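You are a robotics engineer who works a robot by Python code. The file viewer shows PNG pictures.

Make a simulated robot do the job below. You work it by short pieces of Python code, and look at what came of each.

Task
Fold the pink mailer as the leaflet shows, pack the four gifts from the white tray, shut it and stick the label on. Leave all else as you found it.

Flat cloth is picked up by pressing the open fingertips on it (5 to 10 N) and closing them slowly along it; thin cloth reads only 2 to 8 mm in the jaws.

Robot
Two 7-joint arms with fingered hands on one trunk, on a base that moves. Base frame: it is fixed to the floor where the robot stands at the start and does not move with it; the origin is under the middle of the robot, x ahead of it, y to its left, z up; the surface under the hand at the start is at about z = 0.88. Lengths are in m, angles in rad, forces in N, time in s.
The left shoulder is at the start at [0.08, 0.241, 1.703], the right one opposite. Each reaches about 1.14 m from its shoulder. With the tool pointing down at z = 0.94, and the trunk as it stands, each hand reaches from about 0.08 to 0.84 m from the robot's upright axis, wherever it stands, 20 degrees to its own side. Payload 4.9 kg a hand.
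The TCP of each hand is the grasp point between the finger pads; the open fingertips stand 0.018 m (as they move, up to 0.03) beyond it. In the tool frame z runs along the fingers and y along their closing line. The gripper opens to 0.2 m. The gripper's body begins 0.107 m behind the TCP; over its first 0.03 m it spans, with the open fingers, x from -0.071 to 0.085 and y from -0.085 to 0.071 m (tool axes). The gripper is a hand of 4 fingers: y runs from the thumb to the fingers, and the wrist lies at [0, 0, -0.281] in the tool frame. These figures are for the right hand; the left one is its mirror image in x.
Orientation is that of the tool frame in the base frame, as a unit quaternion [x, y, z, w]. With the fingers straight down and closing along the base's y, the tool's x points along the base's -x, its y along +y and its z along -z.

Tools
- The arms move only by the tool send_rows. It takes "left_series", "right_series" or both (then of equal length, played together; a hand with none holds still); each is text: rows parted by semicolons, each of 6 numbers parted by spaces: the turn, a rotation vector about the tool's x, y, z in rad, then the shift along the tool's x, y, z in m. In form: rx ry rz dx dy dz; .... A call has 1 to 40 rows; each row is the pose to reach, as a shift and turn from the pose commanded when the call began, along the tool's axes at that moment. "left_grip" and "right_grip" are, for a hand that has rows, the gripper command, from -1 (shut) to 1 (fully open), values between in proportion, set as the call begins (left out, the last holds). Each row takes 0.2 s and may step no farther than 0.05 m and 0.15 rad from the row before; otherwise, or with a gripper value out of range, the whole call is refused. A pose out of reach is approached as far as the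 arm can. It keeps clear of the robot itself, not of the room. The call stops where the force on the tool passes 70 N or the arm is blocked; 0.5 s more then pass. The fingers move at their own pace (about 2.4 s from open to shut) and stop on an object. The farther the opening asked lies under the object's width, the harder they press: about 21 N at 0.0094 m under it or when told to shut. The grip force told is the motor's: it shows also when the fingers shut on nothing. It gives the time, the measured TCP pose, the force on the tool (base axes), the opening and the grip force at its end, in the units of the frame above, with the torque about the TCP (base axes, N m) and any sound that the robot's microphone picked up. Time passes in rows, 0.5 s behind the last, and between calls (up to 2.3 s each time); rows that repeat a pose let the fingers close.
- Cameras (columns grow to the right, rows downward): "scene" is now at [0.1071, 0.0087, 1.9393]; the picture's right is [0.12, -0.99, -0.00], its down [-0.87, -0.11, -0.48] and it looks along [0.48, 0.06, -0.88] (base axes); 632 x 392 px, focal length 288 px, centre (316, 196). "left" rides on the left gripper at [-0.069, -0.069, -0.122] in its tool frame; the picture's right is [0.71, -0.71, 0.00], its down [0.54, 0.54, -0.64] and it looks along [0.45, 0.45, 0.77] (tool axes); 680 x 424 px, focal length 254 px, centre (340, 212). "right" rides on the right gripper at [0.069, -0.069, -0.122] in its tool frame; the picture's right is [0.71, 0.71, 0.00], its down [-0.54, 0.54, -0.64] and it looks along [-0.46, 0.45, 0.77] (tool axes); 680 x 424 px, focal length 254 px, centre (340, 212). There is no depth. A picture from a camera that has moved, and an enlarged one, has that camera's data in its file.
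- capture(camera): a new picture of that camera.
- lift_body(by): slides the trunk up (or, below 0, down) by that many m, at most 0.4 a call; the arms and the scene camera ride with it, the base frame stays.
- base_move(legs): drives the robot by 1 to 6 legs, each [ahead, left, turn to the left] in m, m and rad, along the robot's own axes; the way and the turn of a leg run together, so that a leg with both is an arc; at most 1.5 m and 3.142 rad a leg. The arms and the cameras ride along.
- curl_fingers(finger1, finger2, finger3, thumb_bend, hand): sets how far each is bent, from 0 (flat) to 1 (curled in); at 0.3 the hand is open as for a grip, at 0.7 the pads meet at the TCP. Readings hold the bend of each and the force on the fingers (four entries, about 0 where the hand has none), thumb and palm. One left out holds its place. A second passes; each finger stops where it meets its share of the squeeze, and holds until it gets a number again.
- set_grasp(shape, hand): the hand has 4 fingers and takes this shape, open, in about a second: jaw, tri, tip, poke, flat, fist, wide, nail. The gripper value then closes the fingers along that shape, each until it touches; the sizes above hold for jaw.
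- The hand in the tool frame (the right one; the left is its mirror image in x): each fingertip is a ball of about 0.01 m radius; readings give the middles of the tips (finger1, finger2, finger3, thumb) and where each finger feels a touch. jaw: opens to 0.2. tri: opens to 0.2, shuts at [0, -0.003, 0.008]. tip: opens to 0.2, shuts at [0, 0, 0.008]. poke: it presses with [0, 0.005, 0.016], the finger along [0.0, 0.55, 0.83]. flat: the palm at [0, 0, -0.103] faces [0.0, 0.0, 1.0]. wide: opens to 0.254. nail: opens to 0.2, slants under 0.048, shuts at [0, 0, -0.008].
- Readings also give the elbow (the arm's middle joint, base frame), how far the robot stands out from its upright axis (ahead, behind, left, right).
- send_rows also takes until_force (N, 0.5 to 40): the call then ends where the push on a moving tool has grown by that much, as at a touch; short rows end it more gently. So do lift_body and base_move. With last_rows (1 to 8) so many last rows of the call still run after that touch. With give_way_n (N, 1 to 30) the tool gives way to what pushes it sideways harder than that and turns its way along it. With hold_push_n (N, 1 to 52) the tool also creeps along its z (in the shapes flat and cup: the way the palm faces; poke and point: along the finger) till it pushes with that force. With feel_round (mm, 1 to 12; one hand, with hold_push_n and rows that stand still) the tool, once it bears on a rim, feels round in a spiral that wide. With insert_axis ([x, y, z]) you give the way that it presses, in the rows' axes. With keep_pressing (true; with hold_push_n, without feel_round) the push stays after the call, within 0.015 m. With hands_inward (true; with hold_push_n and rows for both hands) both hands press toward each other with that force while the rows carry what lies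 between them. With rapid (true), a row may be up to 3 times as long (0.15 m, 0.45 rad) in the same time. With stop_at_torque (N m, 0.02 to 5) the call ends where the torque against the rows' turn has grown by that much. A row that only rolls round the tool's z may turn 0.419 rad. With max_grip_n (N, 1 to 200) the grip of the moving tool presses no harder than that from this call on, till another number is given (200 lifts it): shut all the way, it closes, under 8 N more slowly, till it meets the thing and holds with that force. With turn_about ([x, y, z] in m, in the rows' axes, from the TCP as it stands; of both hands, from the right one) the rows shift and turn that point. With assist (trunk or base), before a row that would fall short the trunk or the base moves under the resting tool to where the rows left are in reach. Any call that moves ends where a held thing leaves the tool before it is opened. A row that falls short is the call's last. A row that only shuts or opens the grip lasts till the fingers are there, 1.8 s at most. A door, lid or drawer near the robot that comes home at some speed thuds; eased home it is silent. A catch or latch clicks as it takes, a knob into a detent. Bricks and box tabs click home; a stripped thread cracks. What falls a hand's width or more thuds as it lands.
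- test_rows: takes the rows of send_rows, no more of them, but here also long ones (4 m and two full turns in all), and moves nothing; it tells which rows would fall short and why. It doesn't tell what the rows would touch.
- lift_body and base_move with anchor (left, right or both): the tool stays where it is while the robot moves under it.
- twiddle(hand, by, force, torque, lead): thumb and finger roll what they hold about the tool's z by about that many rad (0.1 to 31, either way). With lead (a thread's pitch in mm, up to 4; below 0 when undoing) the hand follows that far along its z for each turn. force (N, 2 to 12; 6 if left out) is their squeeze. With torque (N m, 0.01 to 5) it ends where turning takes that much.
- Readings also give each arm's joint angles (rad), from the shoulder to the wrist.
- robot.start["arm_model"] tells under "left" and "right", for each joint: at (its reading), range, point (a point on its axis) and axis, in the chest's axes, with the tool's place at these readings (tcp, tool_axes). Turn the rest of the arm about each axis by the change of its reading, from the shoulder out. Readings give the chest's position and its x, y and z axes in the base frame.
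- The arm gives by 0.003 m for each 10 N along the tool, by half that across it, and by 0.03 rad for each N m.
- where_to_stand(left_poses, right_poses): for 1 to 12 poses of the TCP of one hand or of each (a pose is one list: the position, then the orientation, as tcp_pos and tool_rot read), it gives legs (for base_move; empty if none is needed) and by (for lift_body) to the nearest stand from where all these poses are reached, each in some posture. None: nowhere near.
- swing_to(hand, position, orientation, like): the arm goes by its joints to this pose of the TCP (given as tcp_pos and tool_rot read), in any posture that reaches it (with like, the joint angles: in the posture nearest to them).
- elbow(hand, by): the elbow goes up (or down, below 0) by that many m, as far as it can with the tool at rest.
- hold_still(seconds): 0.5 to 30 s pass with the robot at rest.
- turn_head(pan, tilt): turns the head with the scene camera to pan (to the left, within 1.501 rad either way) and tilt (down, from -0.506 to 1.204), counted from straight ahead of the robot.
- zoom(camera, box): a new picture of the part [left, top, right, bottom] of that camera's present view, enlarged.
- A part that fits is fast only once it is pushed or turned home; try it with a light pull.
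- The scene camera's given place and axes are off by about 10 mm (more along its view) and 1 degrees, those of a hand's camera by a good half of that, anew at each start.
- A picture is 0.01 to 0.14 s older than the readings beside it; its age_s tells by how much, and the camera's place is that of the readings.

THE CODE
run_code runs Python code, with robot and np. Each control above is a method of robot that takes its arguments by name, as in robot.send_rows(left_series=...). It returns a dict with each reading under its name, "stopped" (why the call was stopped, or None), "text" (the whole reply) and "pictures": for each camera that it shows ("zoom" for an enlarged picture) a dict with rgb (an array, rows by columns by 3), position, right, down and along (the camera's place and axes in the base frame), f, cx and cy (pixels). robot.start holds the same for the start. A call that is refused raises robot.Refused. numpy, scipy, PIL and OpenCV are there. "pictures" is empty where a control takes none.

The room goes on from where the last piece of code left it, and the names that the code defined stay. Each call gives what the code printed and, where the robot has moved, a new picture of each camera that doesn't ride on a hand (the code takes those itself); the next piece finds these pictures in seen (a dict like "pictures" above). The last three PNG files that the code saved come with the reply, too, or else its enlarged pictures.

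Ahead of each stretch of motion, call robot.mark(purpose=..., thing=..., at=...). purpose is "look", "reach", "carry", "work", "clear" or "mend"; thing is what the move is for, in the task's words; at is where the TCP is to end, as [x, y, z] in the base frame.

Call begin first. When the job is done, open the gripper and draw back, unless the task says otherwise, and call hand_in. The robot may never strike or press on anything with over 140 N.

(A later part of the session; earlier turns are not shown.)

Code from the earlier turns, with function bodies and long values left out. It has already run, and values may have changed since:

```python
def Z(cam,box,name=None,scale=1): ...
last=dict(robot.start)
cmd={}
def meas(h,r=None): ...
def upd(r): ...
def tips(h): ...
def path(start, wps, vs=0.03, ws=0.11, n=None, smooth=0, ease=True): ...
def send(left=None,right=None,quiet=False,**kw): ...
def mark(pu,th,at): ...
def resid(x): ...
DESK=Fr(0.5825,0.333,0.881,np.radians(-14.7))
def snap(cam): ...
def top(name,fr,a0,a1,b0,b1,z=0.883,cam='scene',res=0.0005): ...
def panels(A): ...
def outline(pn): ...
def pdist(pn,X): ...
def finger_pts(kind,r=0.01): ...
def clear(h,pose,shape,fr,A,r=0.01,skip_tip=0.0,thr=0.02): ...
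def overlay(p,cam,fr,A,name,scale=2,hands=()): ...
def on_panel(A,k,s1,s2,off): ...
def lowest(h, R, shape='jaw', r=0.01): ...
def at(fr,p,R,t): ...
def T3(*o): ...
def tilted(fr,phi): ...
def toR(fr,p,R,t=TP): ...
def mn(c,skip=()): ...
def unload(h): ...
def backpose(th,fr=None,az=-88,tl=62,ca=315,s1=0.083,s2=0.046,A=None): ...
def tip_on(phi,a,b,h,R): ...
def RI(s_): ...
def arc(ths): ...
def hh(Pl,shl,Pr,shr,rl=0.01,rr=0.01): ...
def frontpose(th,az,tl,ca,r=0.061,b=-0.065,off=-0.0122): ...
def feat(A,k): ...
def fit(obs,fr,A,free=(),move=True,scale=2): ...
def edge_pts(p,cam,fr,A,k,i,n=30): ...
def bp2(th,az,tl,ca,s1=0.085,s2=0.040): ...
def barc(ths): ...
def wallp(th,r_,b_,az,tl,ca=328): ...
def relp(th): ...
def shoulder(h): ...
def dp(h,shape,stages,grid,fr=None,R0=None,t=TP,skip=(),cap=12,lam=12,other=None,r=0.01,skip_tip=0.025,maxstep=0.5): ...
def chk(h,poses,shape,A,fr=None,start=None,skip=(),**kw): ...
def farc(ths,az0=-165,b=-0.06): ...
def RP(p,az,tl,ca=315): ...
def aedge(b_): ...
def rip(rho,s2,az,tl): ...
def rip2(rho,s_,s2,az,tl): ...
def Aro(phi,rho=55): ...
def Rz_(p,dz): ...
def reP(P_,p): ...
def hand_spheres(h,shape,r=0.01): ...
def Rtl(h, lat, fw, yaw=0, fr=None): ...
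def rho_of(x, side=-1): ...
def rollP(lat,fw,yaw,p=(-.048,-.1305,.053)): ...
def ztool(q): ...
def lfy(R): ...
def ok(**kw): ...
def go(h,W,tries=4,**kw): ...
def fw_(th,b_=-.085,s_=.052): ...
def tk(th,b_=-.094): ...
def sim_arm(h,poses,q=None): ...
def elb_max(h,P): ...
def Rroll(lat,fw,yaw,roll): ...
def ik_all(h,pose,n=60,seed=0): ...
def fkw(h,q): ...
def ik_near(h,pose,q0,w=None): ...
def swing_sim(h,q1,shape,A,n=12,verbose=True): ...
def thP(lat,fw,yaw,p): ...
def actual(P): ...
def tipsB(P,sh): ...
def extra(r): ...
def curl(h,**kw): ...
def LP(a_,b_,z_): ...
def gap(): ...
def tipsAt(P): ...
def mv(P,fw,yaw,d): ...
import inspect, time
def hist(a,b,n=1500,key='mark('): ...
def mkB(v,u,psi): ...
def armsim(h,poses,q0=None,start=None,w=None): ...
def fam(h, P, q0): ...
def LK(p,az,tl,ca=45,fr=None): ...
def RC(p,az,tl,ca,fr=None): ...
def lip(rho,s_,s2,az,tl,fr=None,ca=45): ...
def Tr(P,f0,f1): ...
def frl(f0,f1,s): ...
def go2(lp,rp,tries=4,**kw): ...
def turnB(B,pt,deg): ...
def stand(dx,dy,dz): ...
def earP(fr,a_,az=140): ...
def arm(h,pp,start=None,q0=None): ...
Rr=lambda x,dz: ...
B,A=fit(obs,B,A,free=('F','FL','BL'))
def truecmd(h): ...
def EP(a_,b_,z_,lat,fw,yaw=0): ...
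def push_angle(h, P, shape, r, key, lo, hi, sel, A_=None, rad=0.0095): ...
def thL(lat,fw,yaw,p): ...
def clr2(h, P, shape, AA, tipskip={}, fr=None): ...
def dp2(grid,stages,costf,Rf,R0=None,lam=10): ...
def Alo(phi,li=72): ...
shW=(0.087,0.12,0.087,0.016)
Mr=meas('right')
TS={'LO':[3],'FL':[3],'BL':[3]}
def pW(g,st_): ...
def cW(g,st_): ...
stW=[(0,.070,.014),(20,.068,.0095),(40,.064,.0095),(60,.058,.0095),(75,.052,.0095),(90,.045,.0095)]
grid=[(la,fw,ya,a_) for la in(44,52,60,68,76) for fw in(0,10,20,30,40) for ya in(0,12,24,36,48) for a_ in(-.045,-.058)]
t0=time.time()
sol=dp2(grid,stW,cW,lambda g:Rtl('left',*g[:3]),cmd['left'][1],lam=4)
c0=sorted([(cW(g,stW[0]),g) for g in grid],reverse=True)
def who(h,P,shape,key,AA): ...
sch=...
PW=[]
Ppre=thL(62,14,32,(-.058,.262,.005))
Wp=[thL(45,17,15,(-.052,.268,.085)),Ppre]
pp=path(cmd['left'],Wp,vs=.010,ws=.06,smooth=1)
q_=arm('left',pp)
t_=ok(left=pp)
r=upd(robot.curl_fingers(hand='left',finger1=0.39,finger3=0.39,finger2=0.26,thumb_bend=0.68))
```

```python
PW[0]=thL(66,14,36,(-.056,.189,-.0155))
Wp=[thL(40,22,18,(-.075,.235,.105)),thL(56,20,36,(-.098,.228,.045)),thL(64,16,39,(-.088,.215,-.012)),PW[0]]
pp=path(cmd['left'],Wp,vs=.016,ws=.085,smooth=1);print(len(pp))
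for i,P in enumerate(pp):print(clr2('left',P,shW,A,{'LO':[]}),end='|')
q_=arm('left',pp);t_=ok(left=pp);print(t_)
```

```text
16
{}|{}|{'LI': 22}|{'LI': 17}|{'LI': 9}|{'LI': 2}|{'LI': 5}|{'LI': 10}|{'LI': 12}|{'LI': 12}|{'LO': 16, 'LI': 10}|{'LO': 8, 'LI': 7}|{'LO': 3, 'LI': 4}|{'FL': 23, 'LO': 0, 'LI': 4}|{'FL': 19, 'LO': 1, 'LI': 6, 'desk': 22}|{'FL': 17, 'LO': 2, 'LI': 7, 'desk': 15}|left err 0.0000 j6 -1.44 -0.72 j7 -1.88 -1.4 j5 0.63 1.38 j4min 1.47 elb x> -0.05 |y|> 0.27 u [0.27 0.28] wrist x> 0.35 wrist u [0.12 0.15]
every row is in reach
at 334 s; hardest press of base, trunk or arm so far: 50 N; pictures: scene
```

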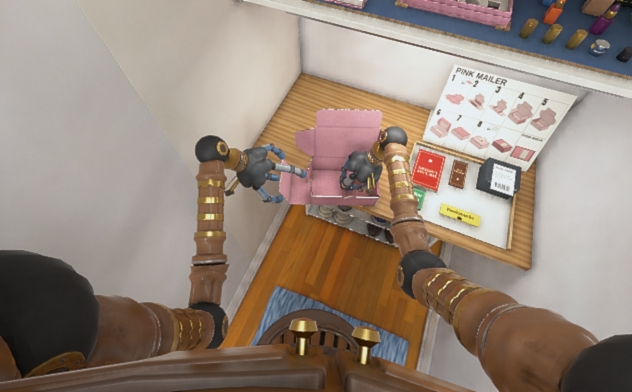

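```python
PW[0]=thL(66,14,36,(-.056,.189,-.0175))
Wp=[thL(40,22,20,(-.075,.246,.105)),thL(56,20,37,(-.098,.24,.04)),thL(64,16,39,(-.088,.223,-.02)),PW[0]]
pp=path(cmd['left'],Wp,vs=.016,ws=.085,smooth=1)
cl=[clr2('left',P,shW,A,{}) for P in pp];print(cl);assert min(mn(c) for c in cl)>=2
t_=ok(left=pp);assert 'every' in t_
r=send(left=pp)
print(last['left_fingertips'],B.l(tips('left')).round(4),DESK.l(np.array(r['left_elbow'])).round(3))
pz=Z('scene',[255,135,385,225]);overlay(pz,'scene',B,A,'z.png')
pl=snap('left');overlay(pl,'left',B,A,'l.png')
```

```text
[{}, {}, {}, {'LI': 22}, {'LI': 17}, {'LI': 9}, {'LI': 8}, {'LI': 14}, {'LI': 18}, {'LI': 19}, {'LI': 18}, {'LO': 19, 'LI': 17}, {'LO': 15, 'LI': 15}, {'LO': 11, 'LI': 12}, {'FL': 21, 'LO': 6, 'LI': 9}, {'FL': 17, 'LO': 4, 'LI': 9, 'desk': 19}, {'FL': 15, 'LO': 4, 'LI': 8, 'desk': 13}]
t 338.2 stopped: None
  | left joints allow a turn about the tool's z of: [1.047, -4.887]
  | hardest press of base, trunk or arm so far: 50 N
  | stops so far: 3
  left tcp [0.4515, 0.1045, 0.8828] F [-0.5, 0.1, 0.0] M [0.02, -0.02, 0.01] w 0.0733 ff [0.0, 0.0, 0.0, 0.1, 0.0, 0.0] q [-0.398, -0.239, 0.454, 1.468, 1.426, -0.768, -1.888] elb [-0.1191, 0.2442, 1.1598] dcmd [0.9 1.  0.3]
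[[-0.0873, 0.0002, 0.0072], [-0.0003, 0.116, 0.0052], [0.0867, -0.0003, 0.0078], [0.0003, -0.0158, 0.0081]] [[-0.123   0.1332 -0.0236]
 [-0.0496  0.1318  0.1013]
 [ 0.0135  0.2328  0.0181]
 [-0.0548  0.1901 -0.0168]] [-0.656 -0.264  0.279]
at 338 s; hardest press of base, trunk or arm so far: 50 N; pictures: scene, z.png, l.png
```

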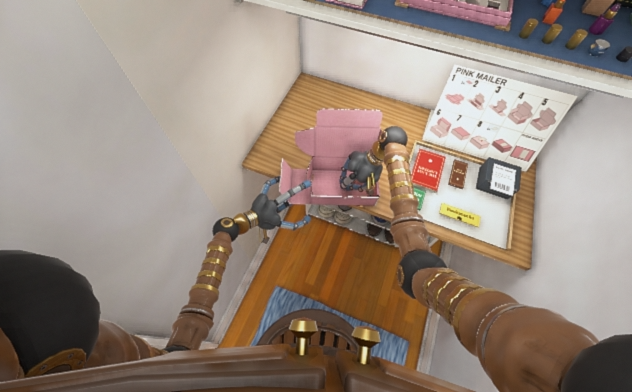

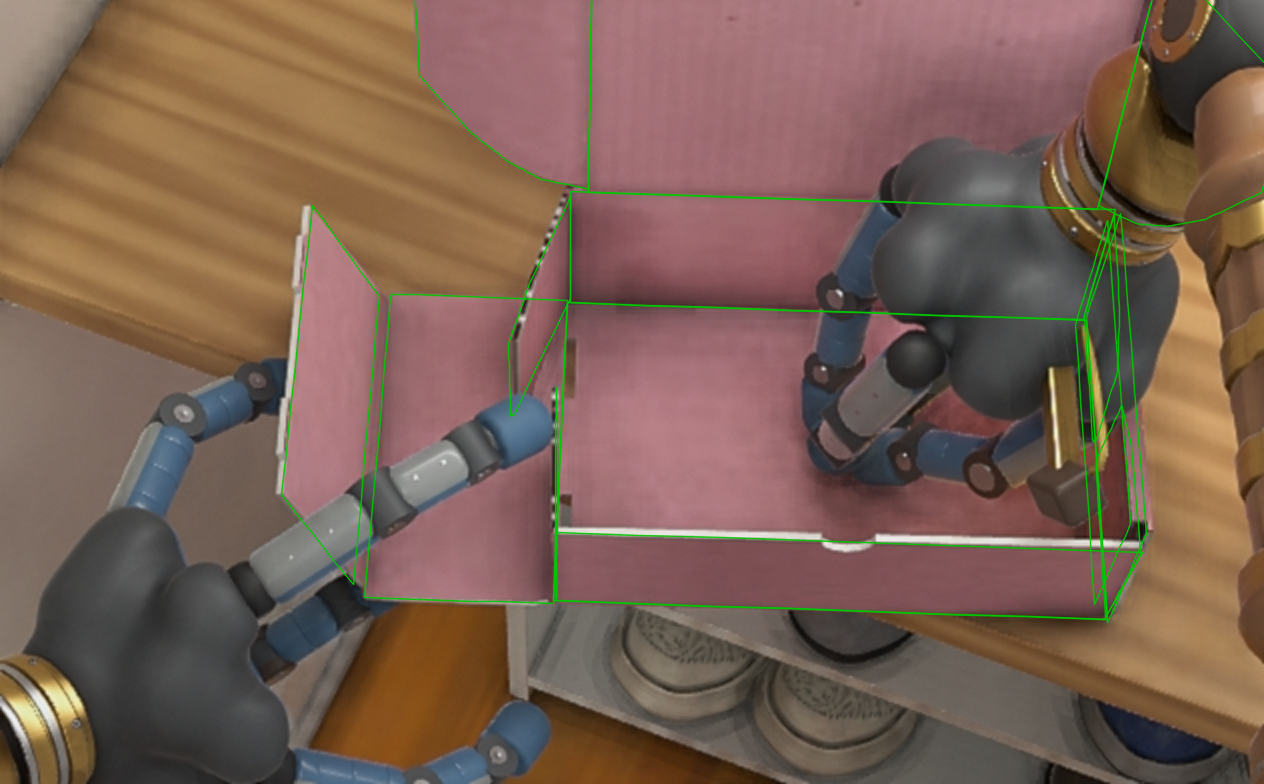

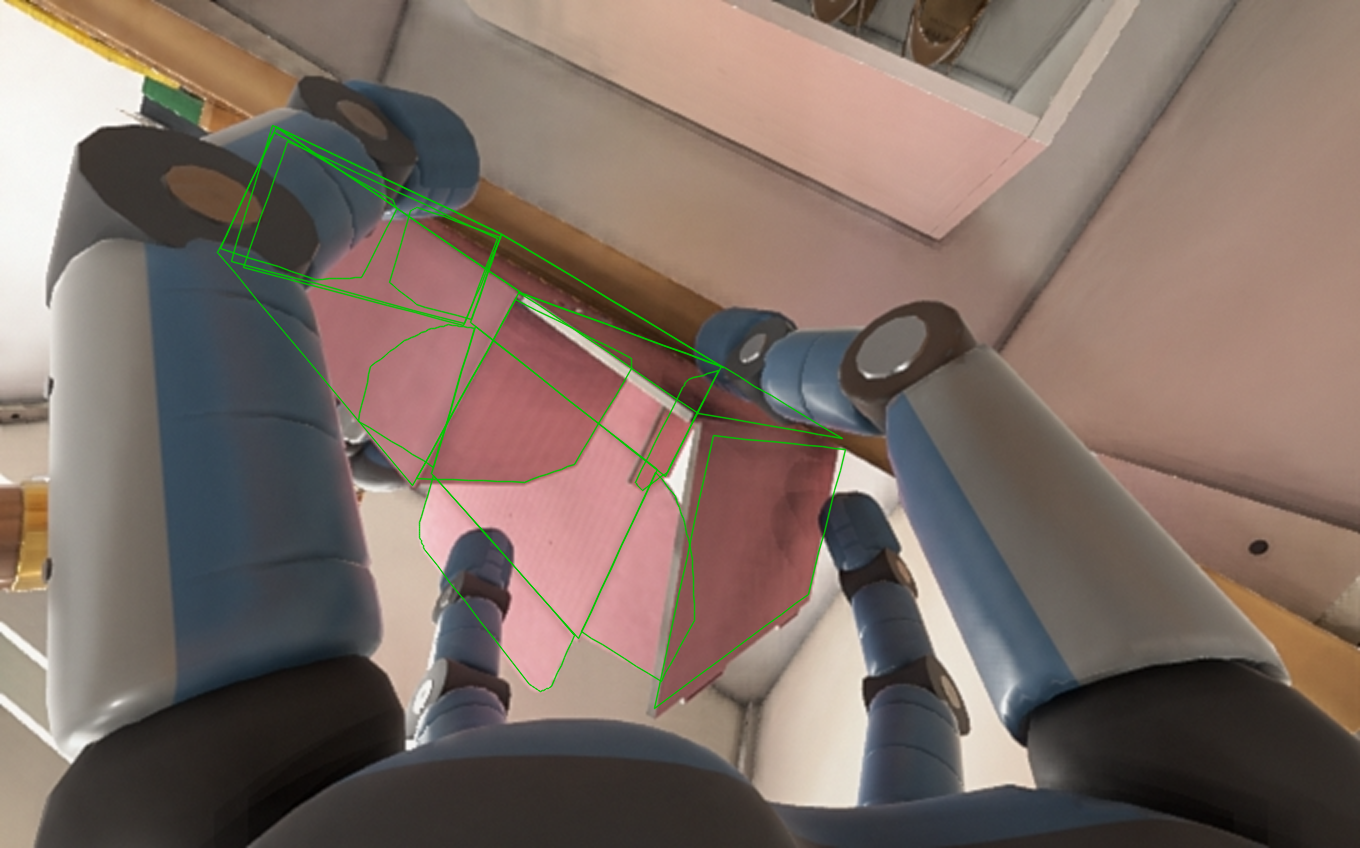

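```python
shW=(0.087,0.116,0.087,0.016)
mark('work','pink mailer: raise the left side wall',PW[-1][0])
r=go('left',PW[1:4],vs=.005,ws=.04,smooth=1,until_force=10)
print(B.l(tips('left')).round(4),B.l(tips('right')).round(4)[3],last['right_force'])
AA=Alo(59)
pz=Z('scene',[255,135,385,225]);overlay(pz,'scene',B,AA,'z.png')
pl=snap('left');overlay(pl,'left',B,AA,'l.png');pr=snap('right');overlay(pr,'right',B,AA,'r.png')
```

```text
t 341.3 stopped: stopped in row 13 (left hand): the force on the tool changed by as much as was asked; the commanded pose now lies on the row's line, as far along as the tool got
  | left joints allow a turn about the tool's z of: [1.222, -4.712]
  | hardest press of base, trunk or arm so far: 50 N
  | stops so far: 3
  | stopped in row 13 (left hand): the force on the tool changed by as much as was asked; the commanded pose now lies on the row's line, as far along as the tool got
  left tcp [0.4583, 0.0925, 0.9279] F [0.2, 0.1, -0.8] M [-0.03, 0.01, 0.08] w 0.0724 ff [0.0, 0.0, 0.0, 0.0, 1.8, 0.0] q [-0.421, -0.23, 0.492, 1.6, 1.248, -0.901, -1.709] elb [-0.1155, 0.2392, 1.1596] dcmd [0. 0. 0.]
[[-0.1228  0.1278  0.0213]
 [-0.0469  0.1146  0.1439]
 [ 0.0234  0.2125  0.0629]
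 [-0.0524  0.1765  0.0396]] [-0.0032 -0.017   0.012 ] [-3.1, -0.9, 26.2]
at 341 s; hardest press of base, trunk or arm so far: 50 N; pictures: scene, z.png, l.png, r.png
```

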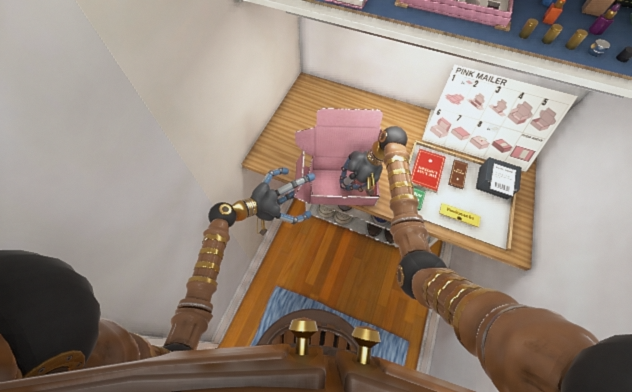

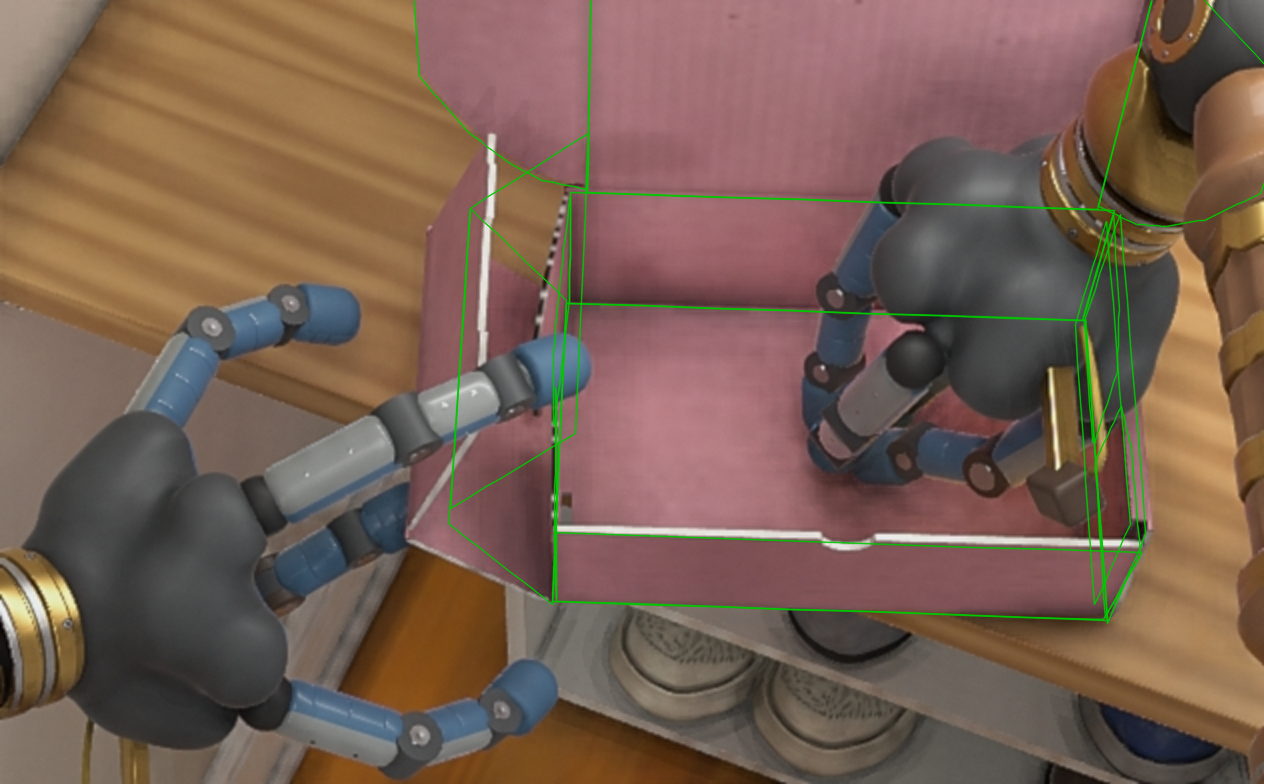

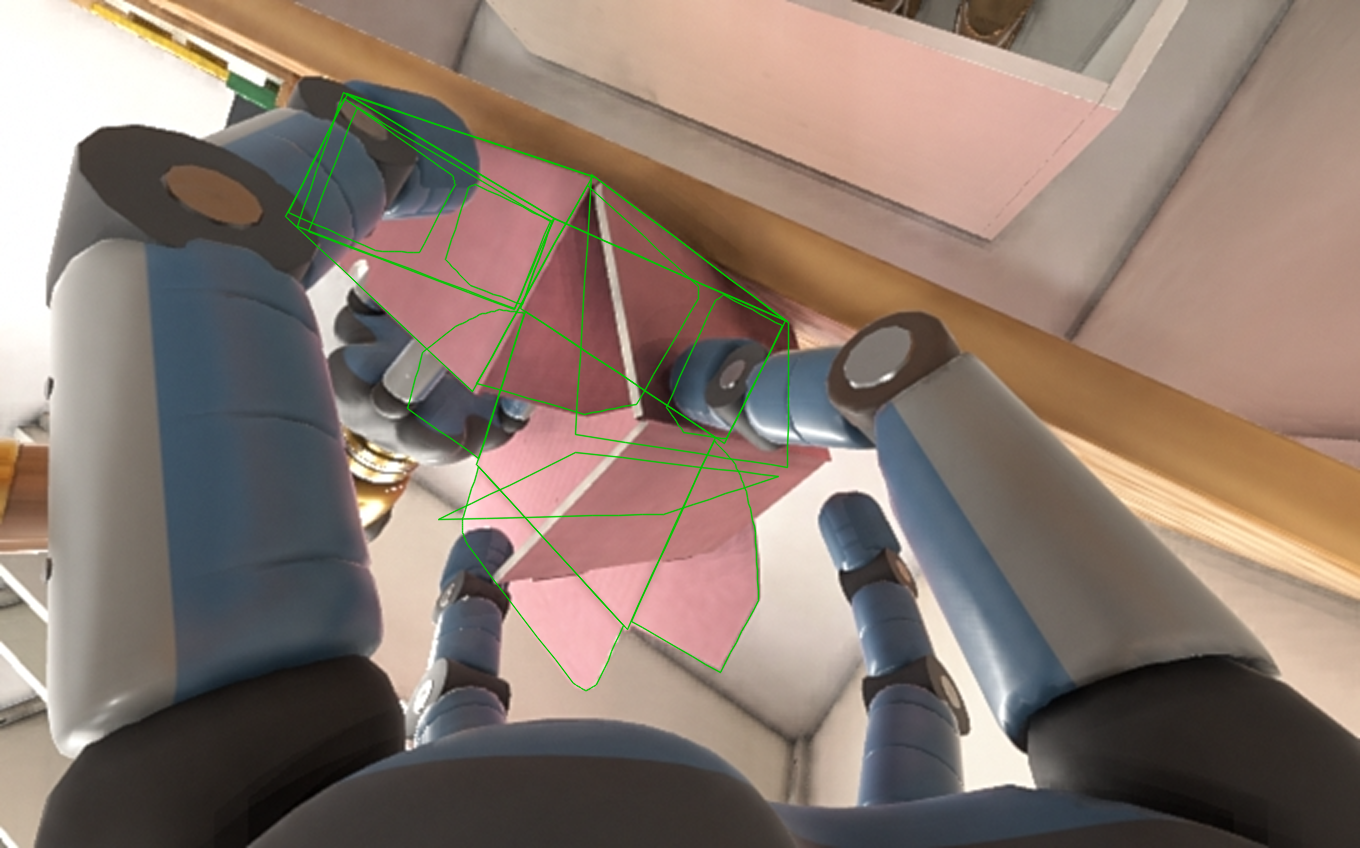

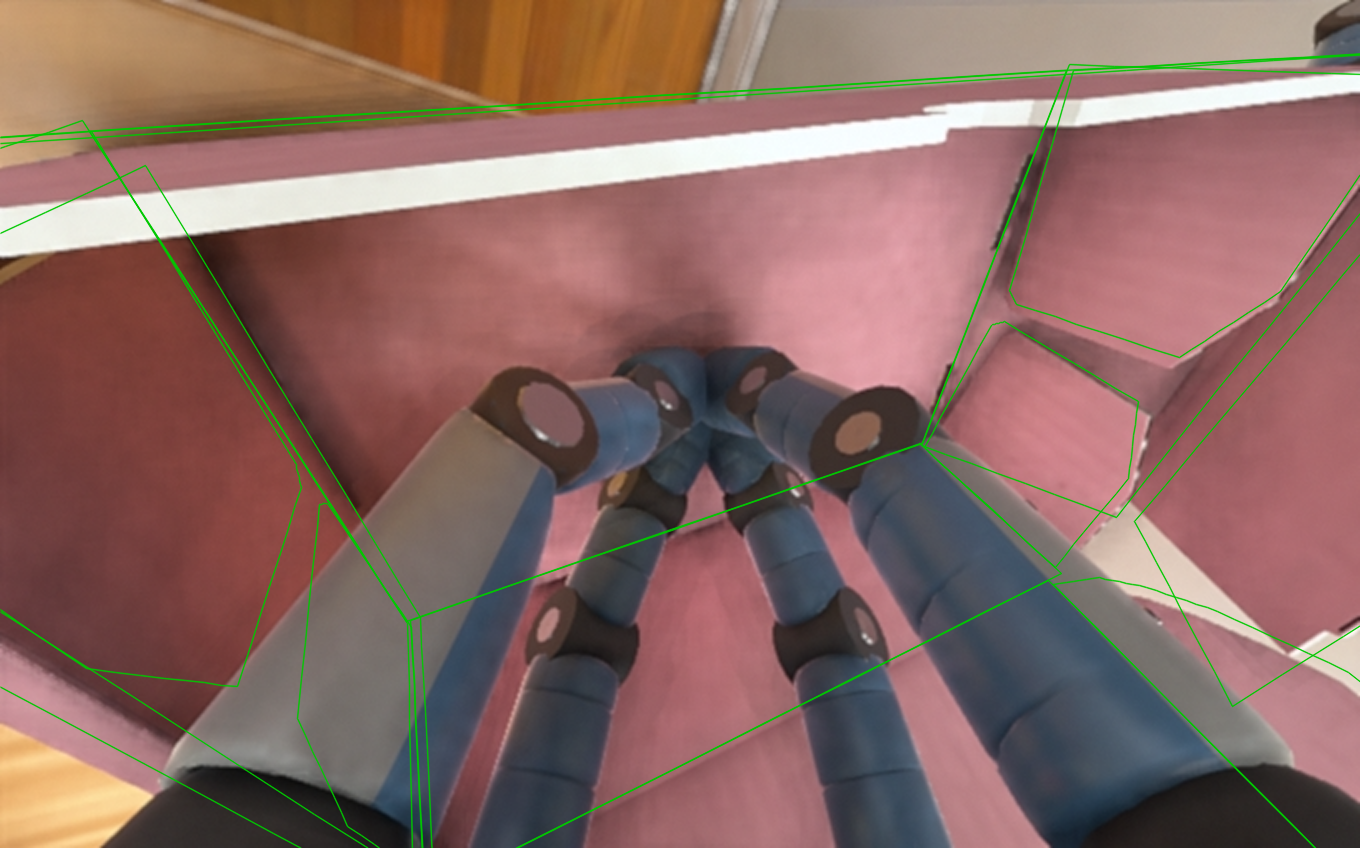

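```python
cmd['left']=truecmd('left')
r=go('left',PW[3:],vs=.005,ws=.04,smooth=1,until_force=10)
print(B.l(tips('left')).round(4),B.l(tips('right')).round(4)[3],last['right_force'])
AA=Alo(89)
pz=Z('scene',[275,145,365,210]);overlay(pz,'scene',B,AA,'z.png')
pl=snap('left');overlay(pl,'left',B,AA,'l.png');pr=snap('right');overlay(pr,'right',B,AA,'r.png')
```

```text
t 344.6 stopped: None
  | left joints allow a turn about the tool's z of: [1.396, -4.538]
  | hardest press of base, trunk or arm so far: 50 N
  | stops so far: 3
  left tcp [0.4683, 0.0448, 0.941] F [-2.9, 8.8, -4.6] M [0.24, 0.05, 0.07] w 0.0737 ff [0.0, 0.0, 0.0, 0.0, 8.8, 0.0] q [-0.476, -0.176, 0.452, 1.681, 0.953, -0.97, -1.536] elb [-0.0923, 0.2326, 1.157] dcmd [-1.6  2.7  0.2]
[[-0.1226  0.0913  0.0291]
 [-0.0472  0.0508  0.146 ]
 [ 0.0324  0.1525  0.0794]
 [-0.0429  0.129   0.0404]] [-0.003  -0.0171  0.012 ] [-3.0, -4.4, 27.3]
at 345 s; hardest press of base, trunk or arm so far: 50 N; pictures: scene, z.png, l.png, r.png
```

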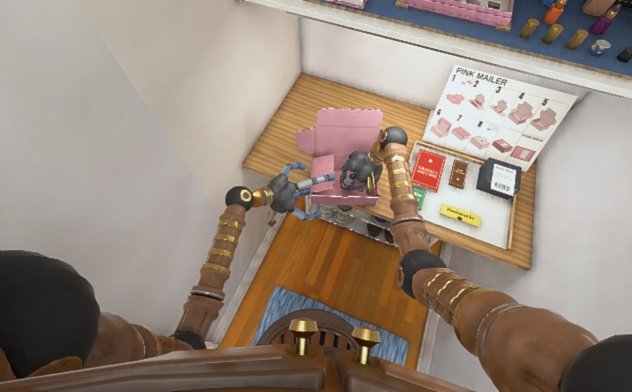

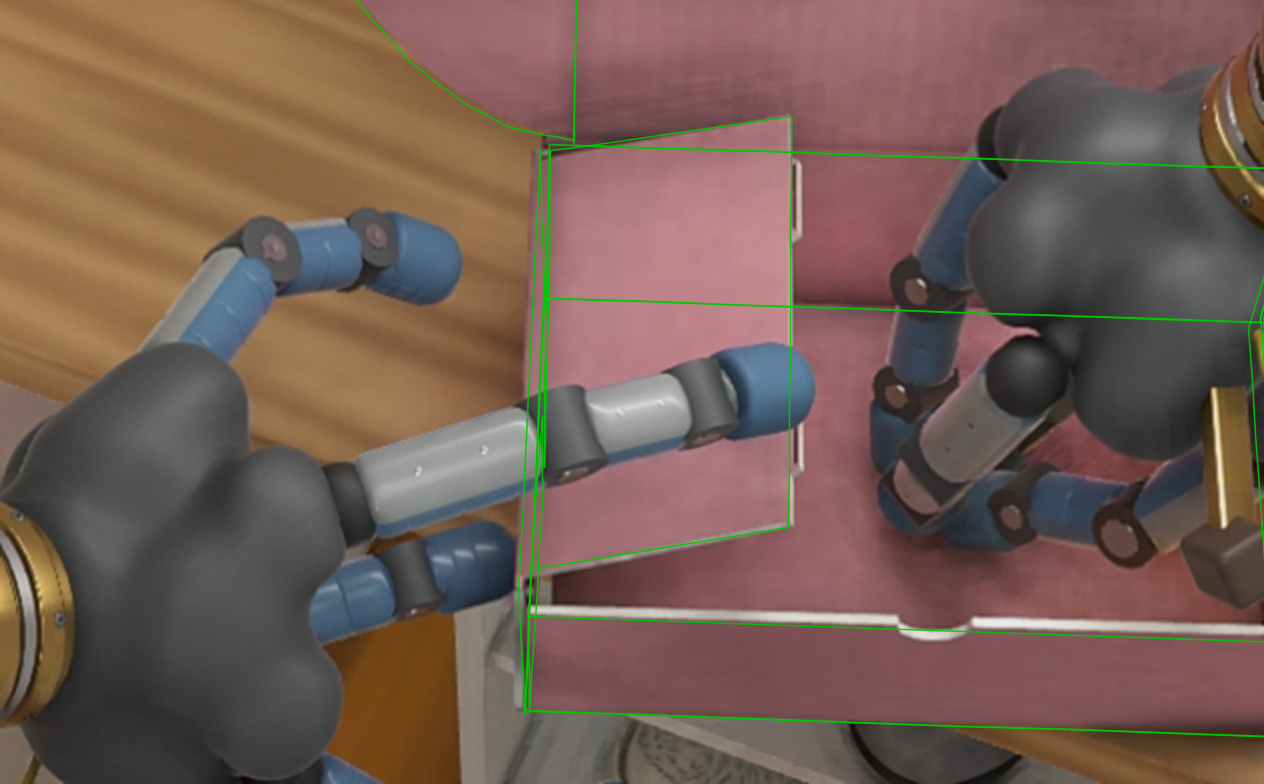

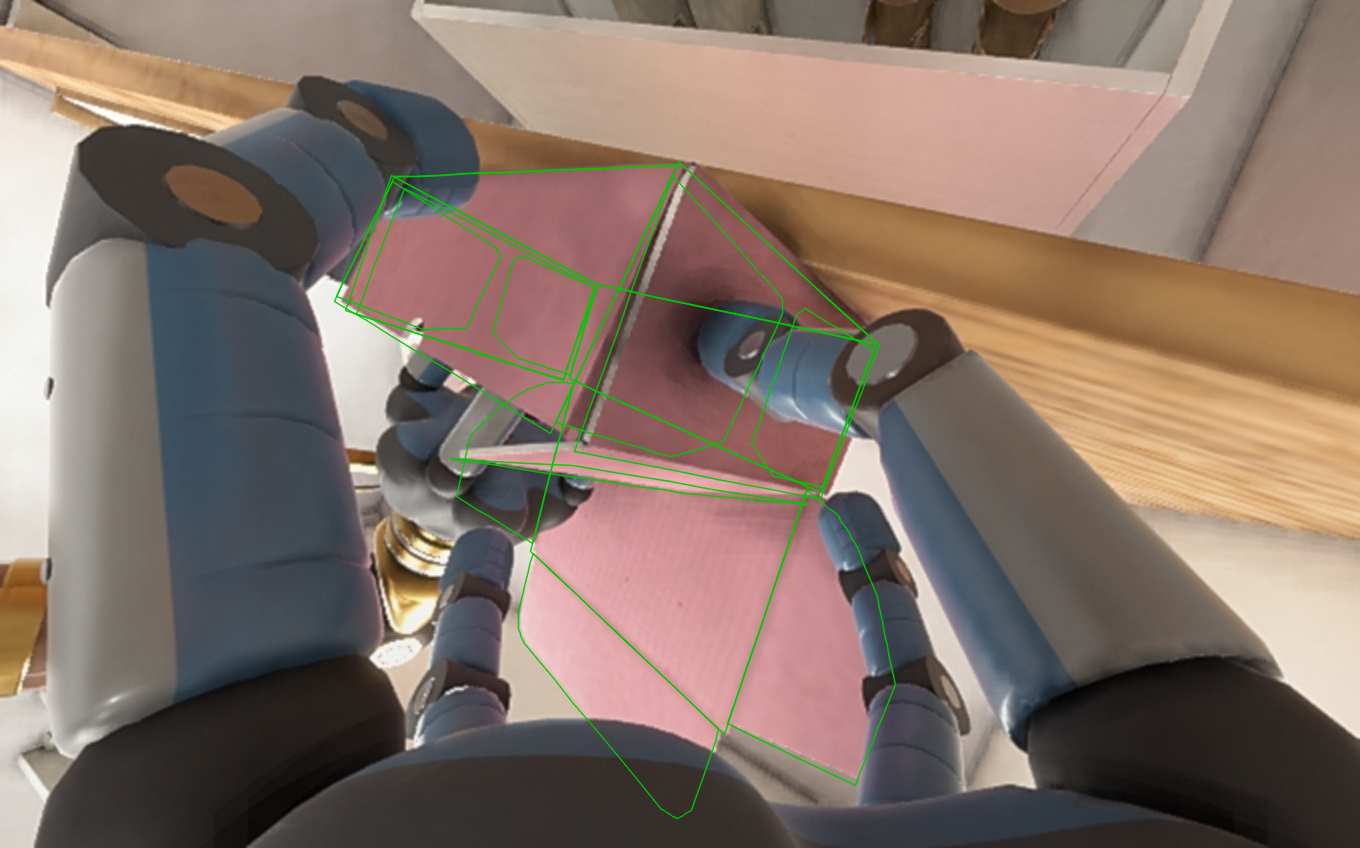

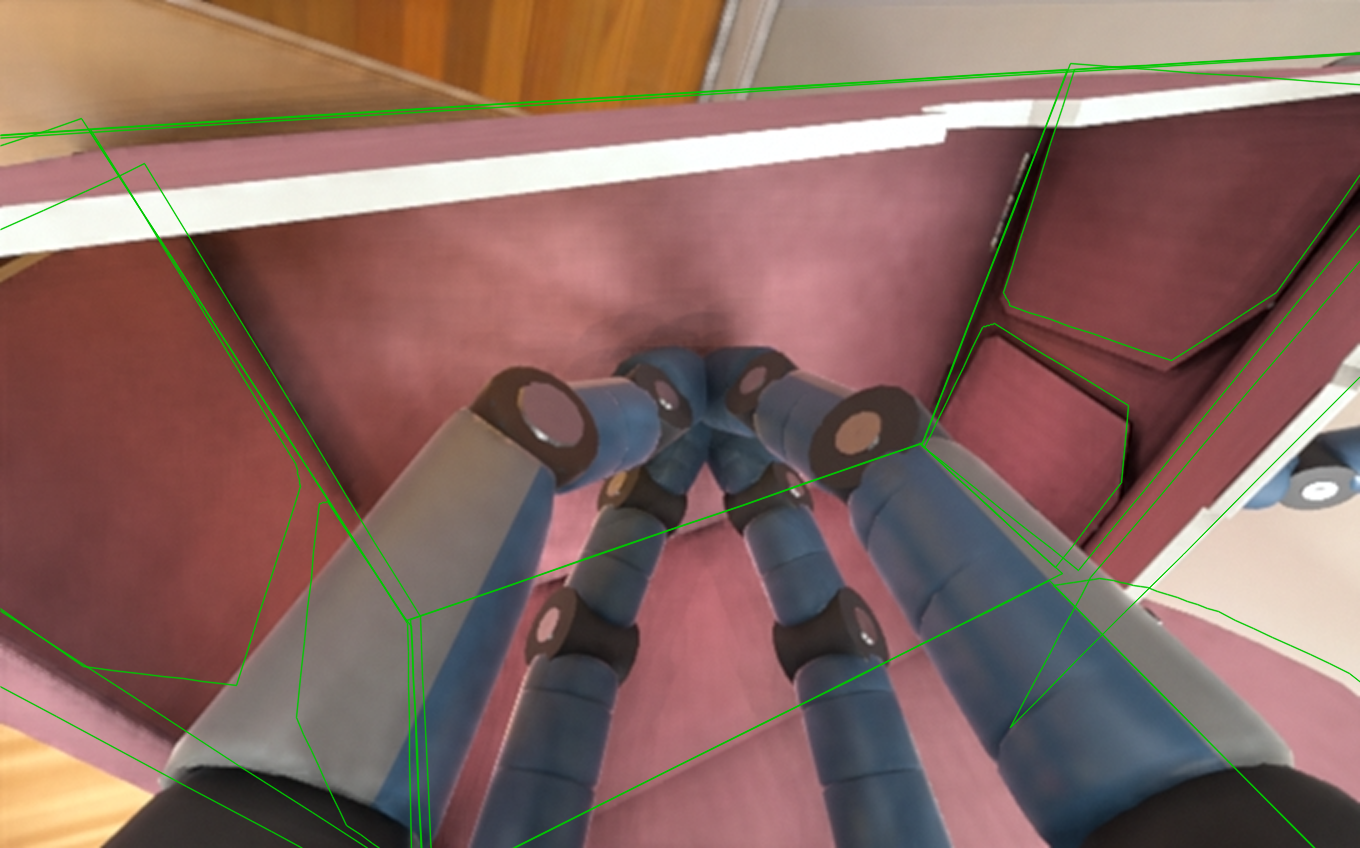

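```python
A=Alo(89);A.update(BL=91,FL=91)
mark('work','pink mailer: roll the left inner wall over',thL(6,22,20,(-.043,.13,.035))[0])
for i in range(4):
    r=curl('left',finger2=0.52)
    if last['left_fingertips'][1][1]<0.063:break
print(last['left_fingertips'])
AA=dict(A,LI=92)
pl=snap('left');overlay(pl,'left',B,AA,'l.png')
```

```text
345.9 None [0.39, 0.43, 0.39, 0.69] [0.0, 0.3, 0.0, 0.1, 11.3, 0.0] [-2.7, 11.4, -0.6] [[-0.0405, 0.0718, 0.1073], [-0.0435, 0.1294, 0.0429]] []
347.3 None [0.39, 0.51, 0.39, 0.69] [0.0, 0.5, 0.0, 0.0, 8.8, 0.0] [-2.7, 8.3, -0.2] [[-0.0432, 0.0862, 0.0964], [-0.044, 0.1296, 0.0416]] []
[[-0.0873, 0.0002, 0.0072], [0.0013, 0.0577, 0.0093], [0.0867, -0.0003, 0.0078], [-0.0001, -0.0122, 0.0091]]
at 347 s; hardest press of base, trunk or arm so far: 50 N; pictures: scene, l.png
```

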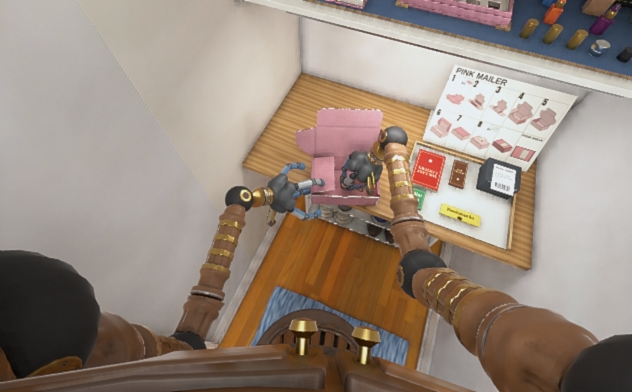

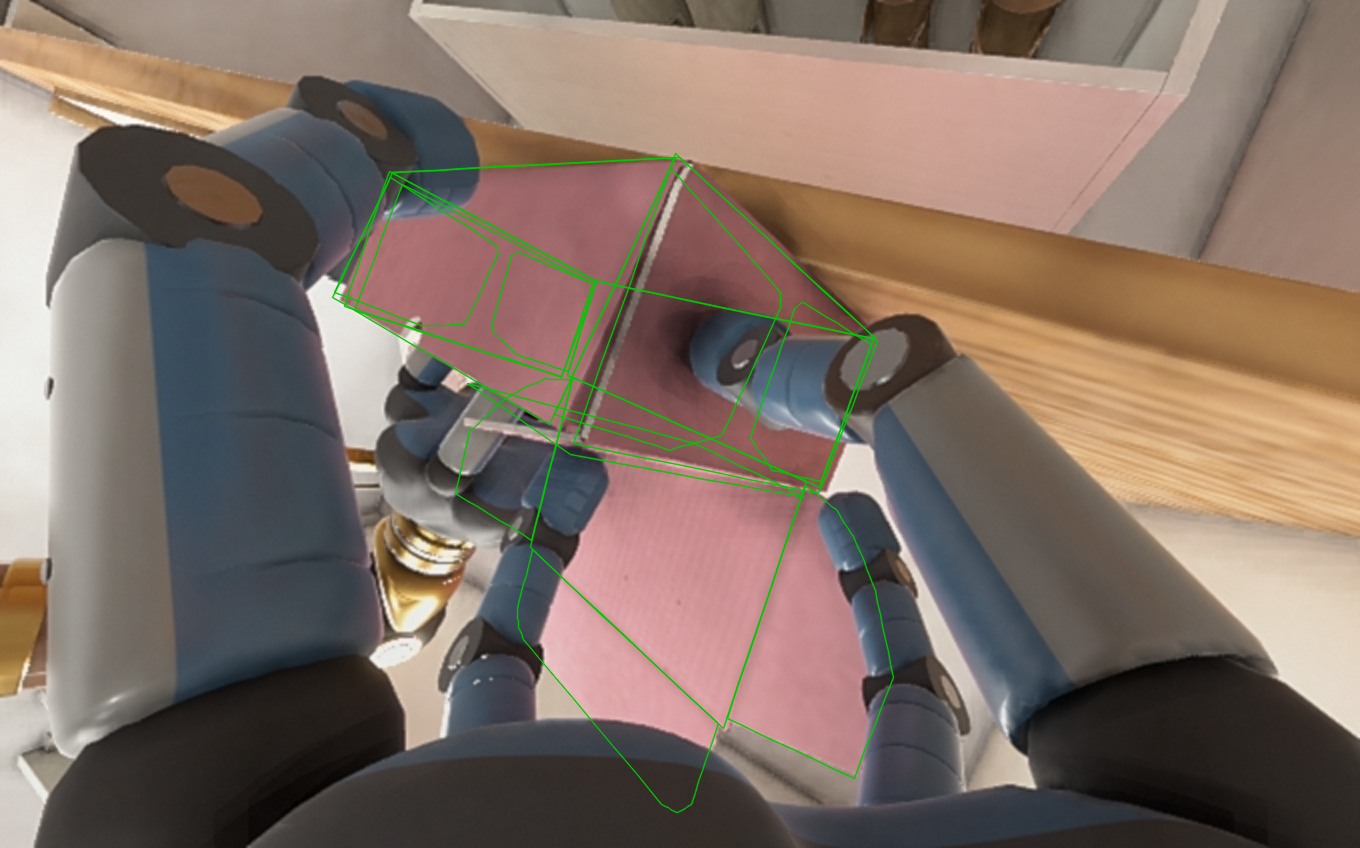

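```python
TT=np.array([0,-.0125,.009]);shL=(0.087,0.0577,0.087,0.0125)
stL=[(52,17,22,(-.043,.1298,.040)),(44,18,22,(-.043,.1296,.037)),(36,19,22,(-.043,.1293,.035)),(26,20,22,(-.043,.129,.035)),(16,21,21,(-.043,.1287,.035)),(7,22,20,(-.043,.1285,.035))]
WR_=[thL(*x) for x in stL]
for P in WR_:
    li=push_angle('left',P,shL,0,'LI',72,181,(1,),A,rad=.008);print(li,clr2('left',P,shL,dict(A,LI=li),dict(TS,LI=[1,3])),hh(P,shL,meas('right'),'jaw'),clear('right',meas('right'),'jaw',B,dict(A,LI=li),thr=.04).get('LI'))
pp=path(cmd['left'],WR_,ws=.06,vs=.008,smooth=1);arm('left',pp);t_=ok(left=pp);print(t_);assert 'every' in t_
r=go('left',WR_,ws=.06,vs=.008,smooth=1)
print(B.l(tips('left')).round(4),B.l(tips('right')).round(4)[3],last['right_force'],last['left_fingertips'],extra(r))
AA=dict(A,LI=136)
pz=Z('scene',[275,145,365,210]);overlay(pz,'scene',B,AA,'z.png')
pl=snap('left');overlay(pl,'left',B,AA,'l.png');pr=snap('right');overlay(pr,'right',B,AA,'r.png')
```

```text
91.0 {'FL': 24, 'BL': 24, 'LO': 20, 'LI': 21} 62 27
105.0 {'BL': 22, 'LO': 19, 'LI': 21} 54 31
114.0 {'BL': 21, 'LO': 17, 'LI': 21} 49 35
122.0 {'FL': 22, 'BL': 19, 'LO': 16, 'LI': 22} 40 None
129.0 {'F': 24, 'FL': 18, 'BL': 17, 'LO': 13, 'LI': 20} 30 None
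135.0 {'F': 23, 'FL': 14, 'BL': 15, 'LO': 11, 'LI': 17} 19 None
left err 0.0000 j6 -1.39 -0.97 j7 -1.35 -0.76 j5 -0.2 0.73 j4min 1.72 elb x> 0.05 |y|> 0.22 u [0.27 0.3 ] wrist x> 0.46 wrist u [0.2  0.36]
every row is in reach
resume from 5
resume from 2
t 352.6 stopped: None
  | left joints allow a turn about the tool's z of: [2.269, -3.665]
  | hardest press of base, trunk or arm so far: 50 N
  | stops so far: 3
  left tcp [0.4753, 0.0339, 0.9267] F [0.2, 1.2, 0.0] M [-0.08, -0.06, 0.04] w 0.0735 ff [0.0, 1.4, 0.0, 0.0, 1.7, 0.0] q [-0.606, 0.01, 0.208, 1.73, -0.208, -1.384, -0.745] elb [-0.0188, 0.1764, 1.1582] dcmd [ 0.5 -0.8 -0.5]
[[-0.1152  0.0874  0.0046]
 [-0.0247  0.0598  0.043 ]
 [ 0.0358  0.144   0.0698]
 [-0.0436  0.1301  0.035 ]] [-0.003  -0.0172  0.0119] [-3.8, -2.1, 28.0] [[-0.0873, 0.0002, 0.0072], [-0.0031, 0.0581, 0.0073], [0.0867, -0.0003, 0.0078], [0.0001, -0.0151, 0.0082]] []
at 353 s; hardest press of base, trunk or arm so far: 50 N; pictures: scene, z.png, l.png, r.png
```

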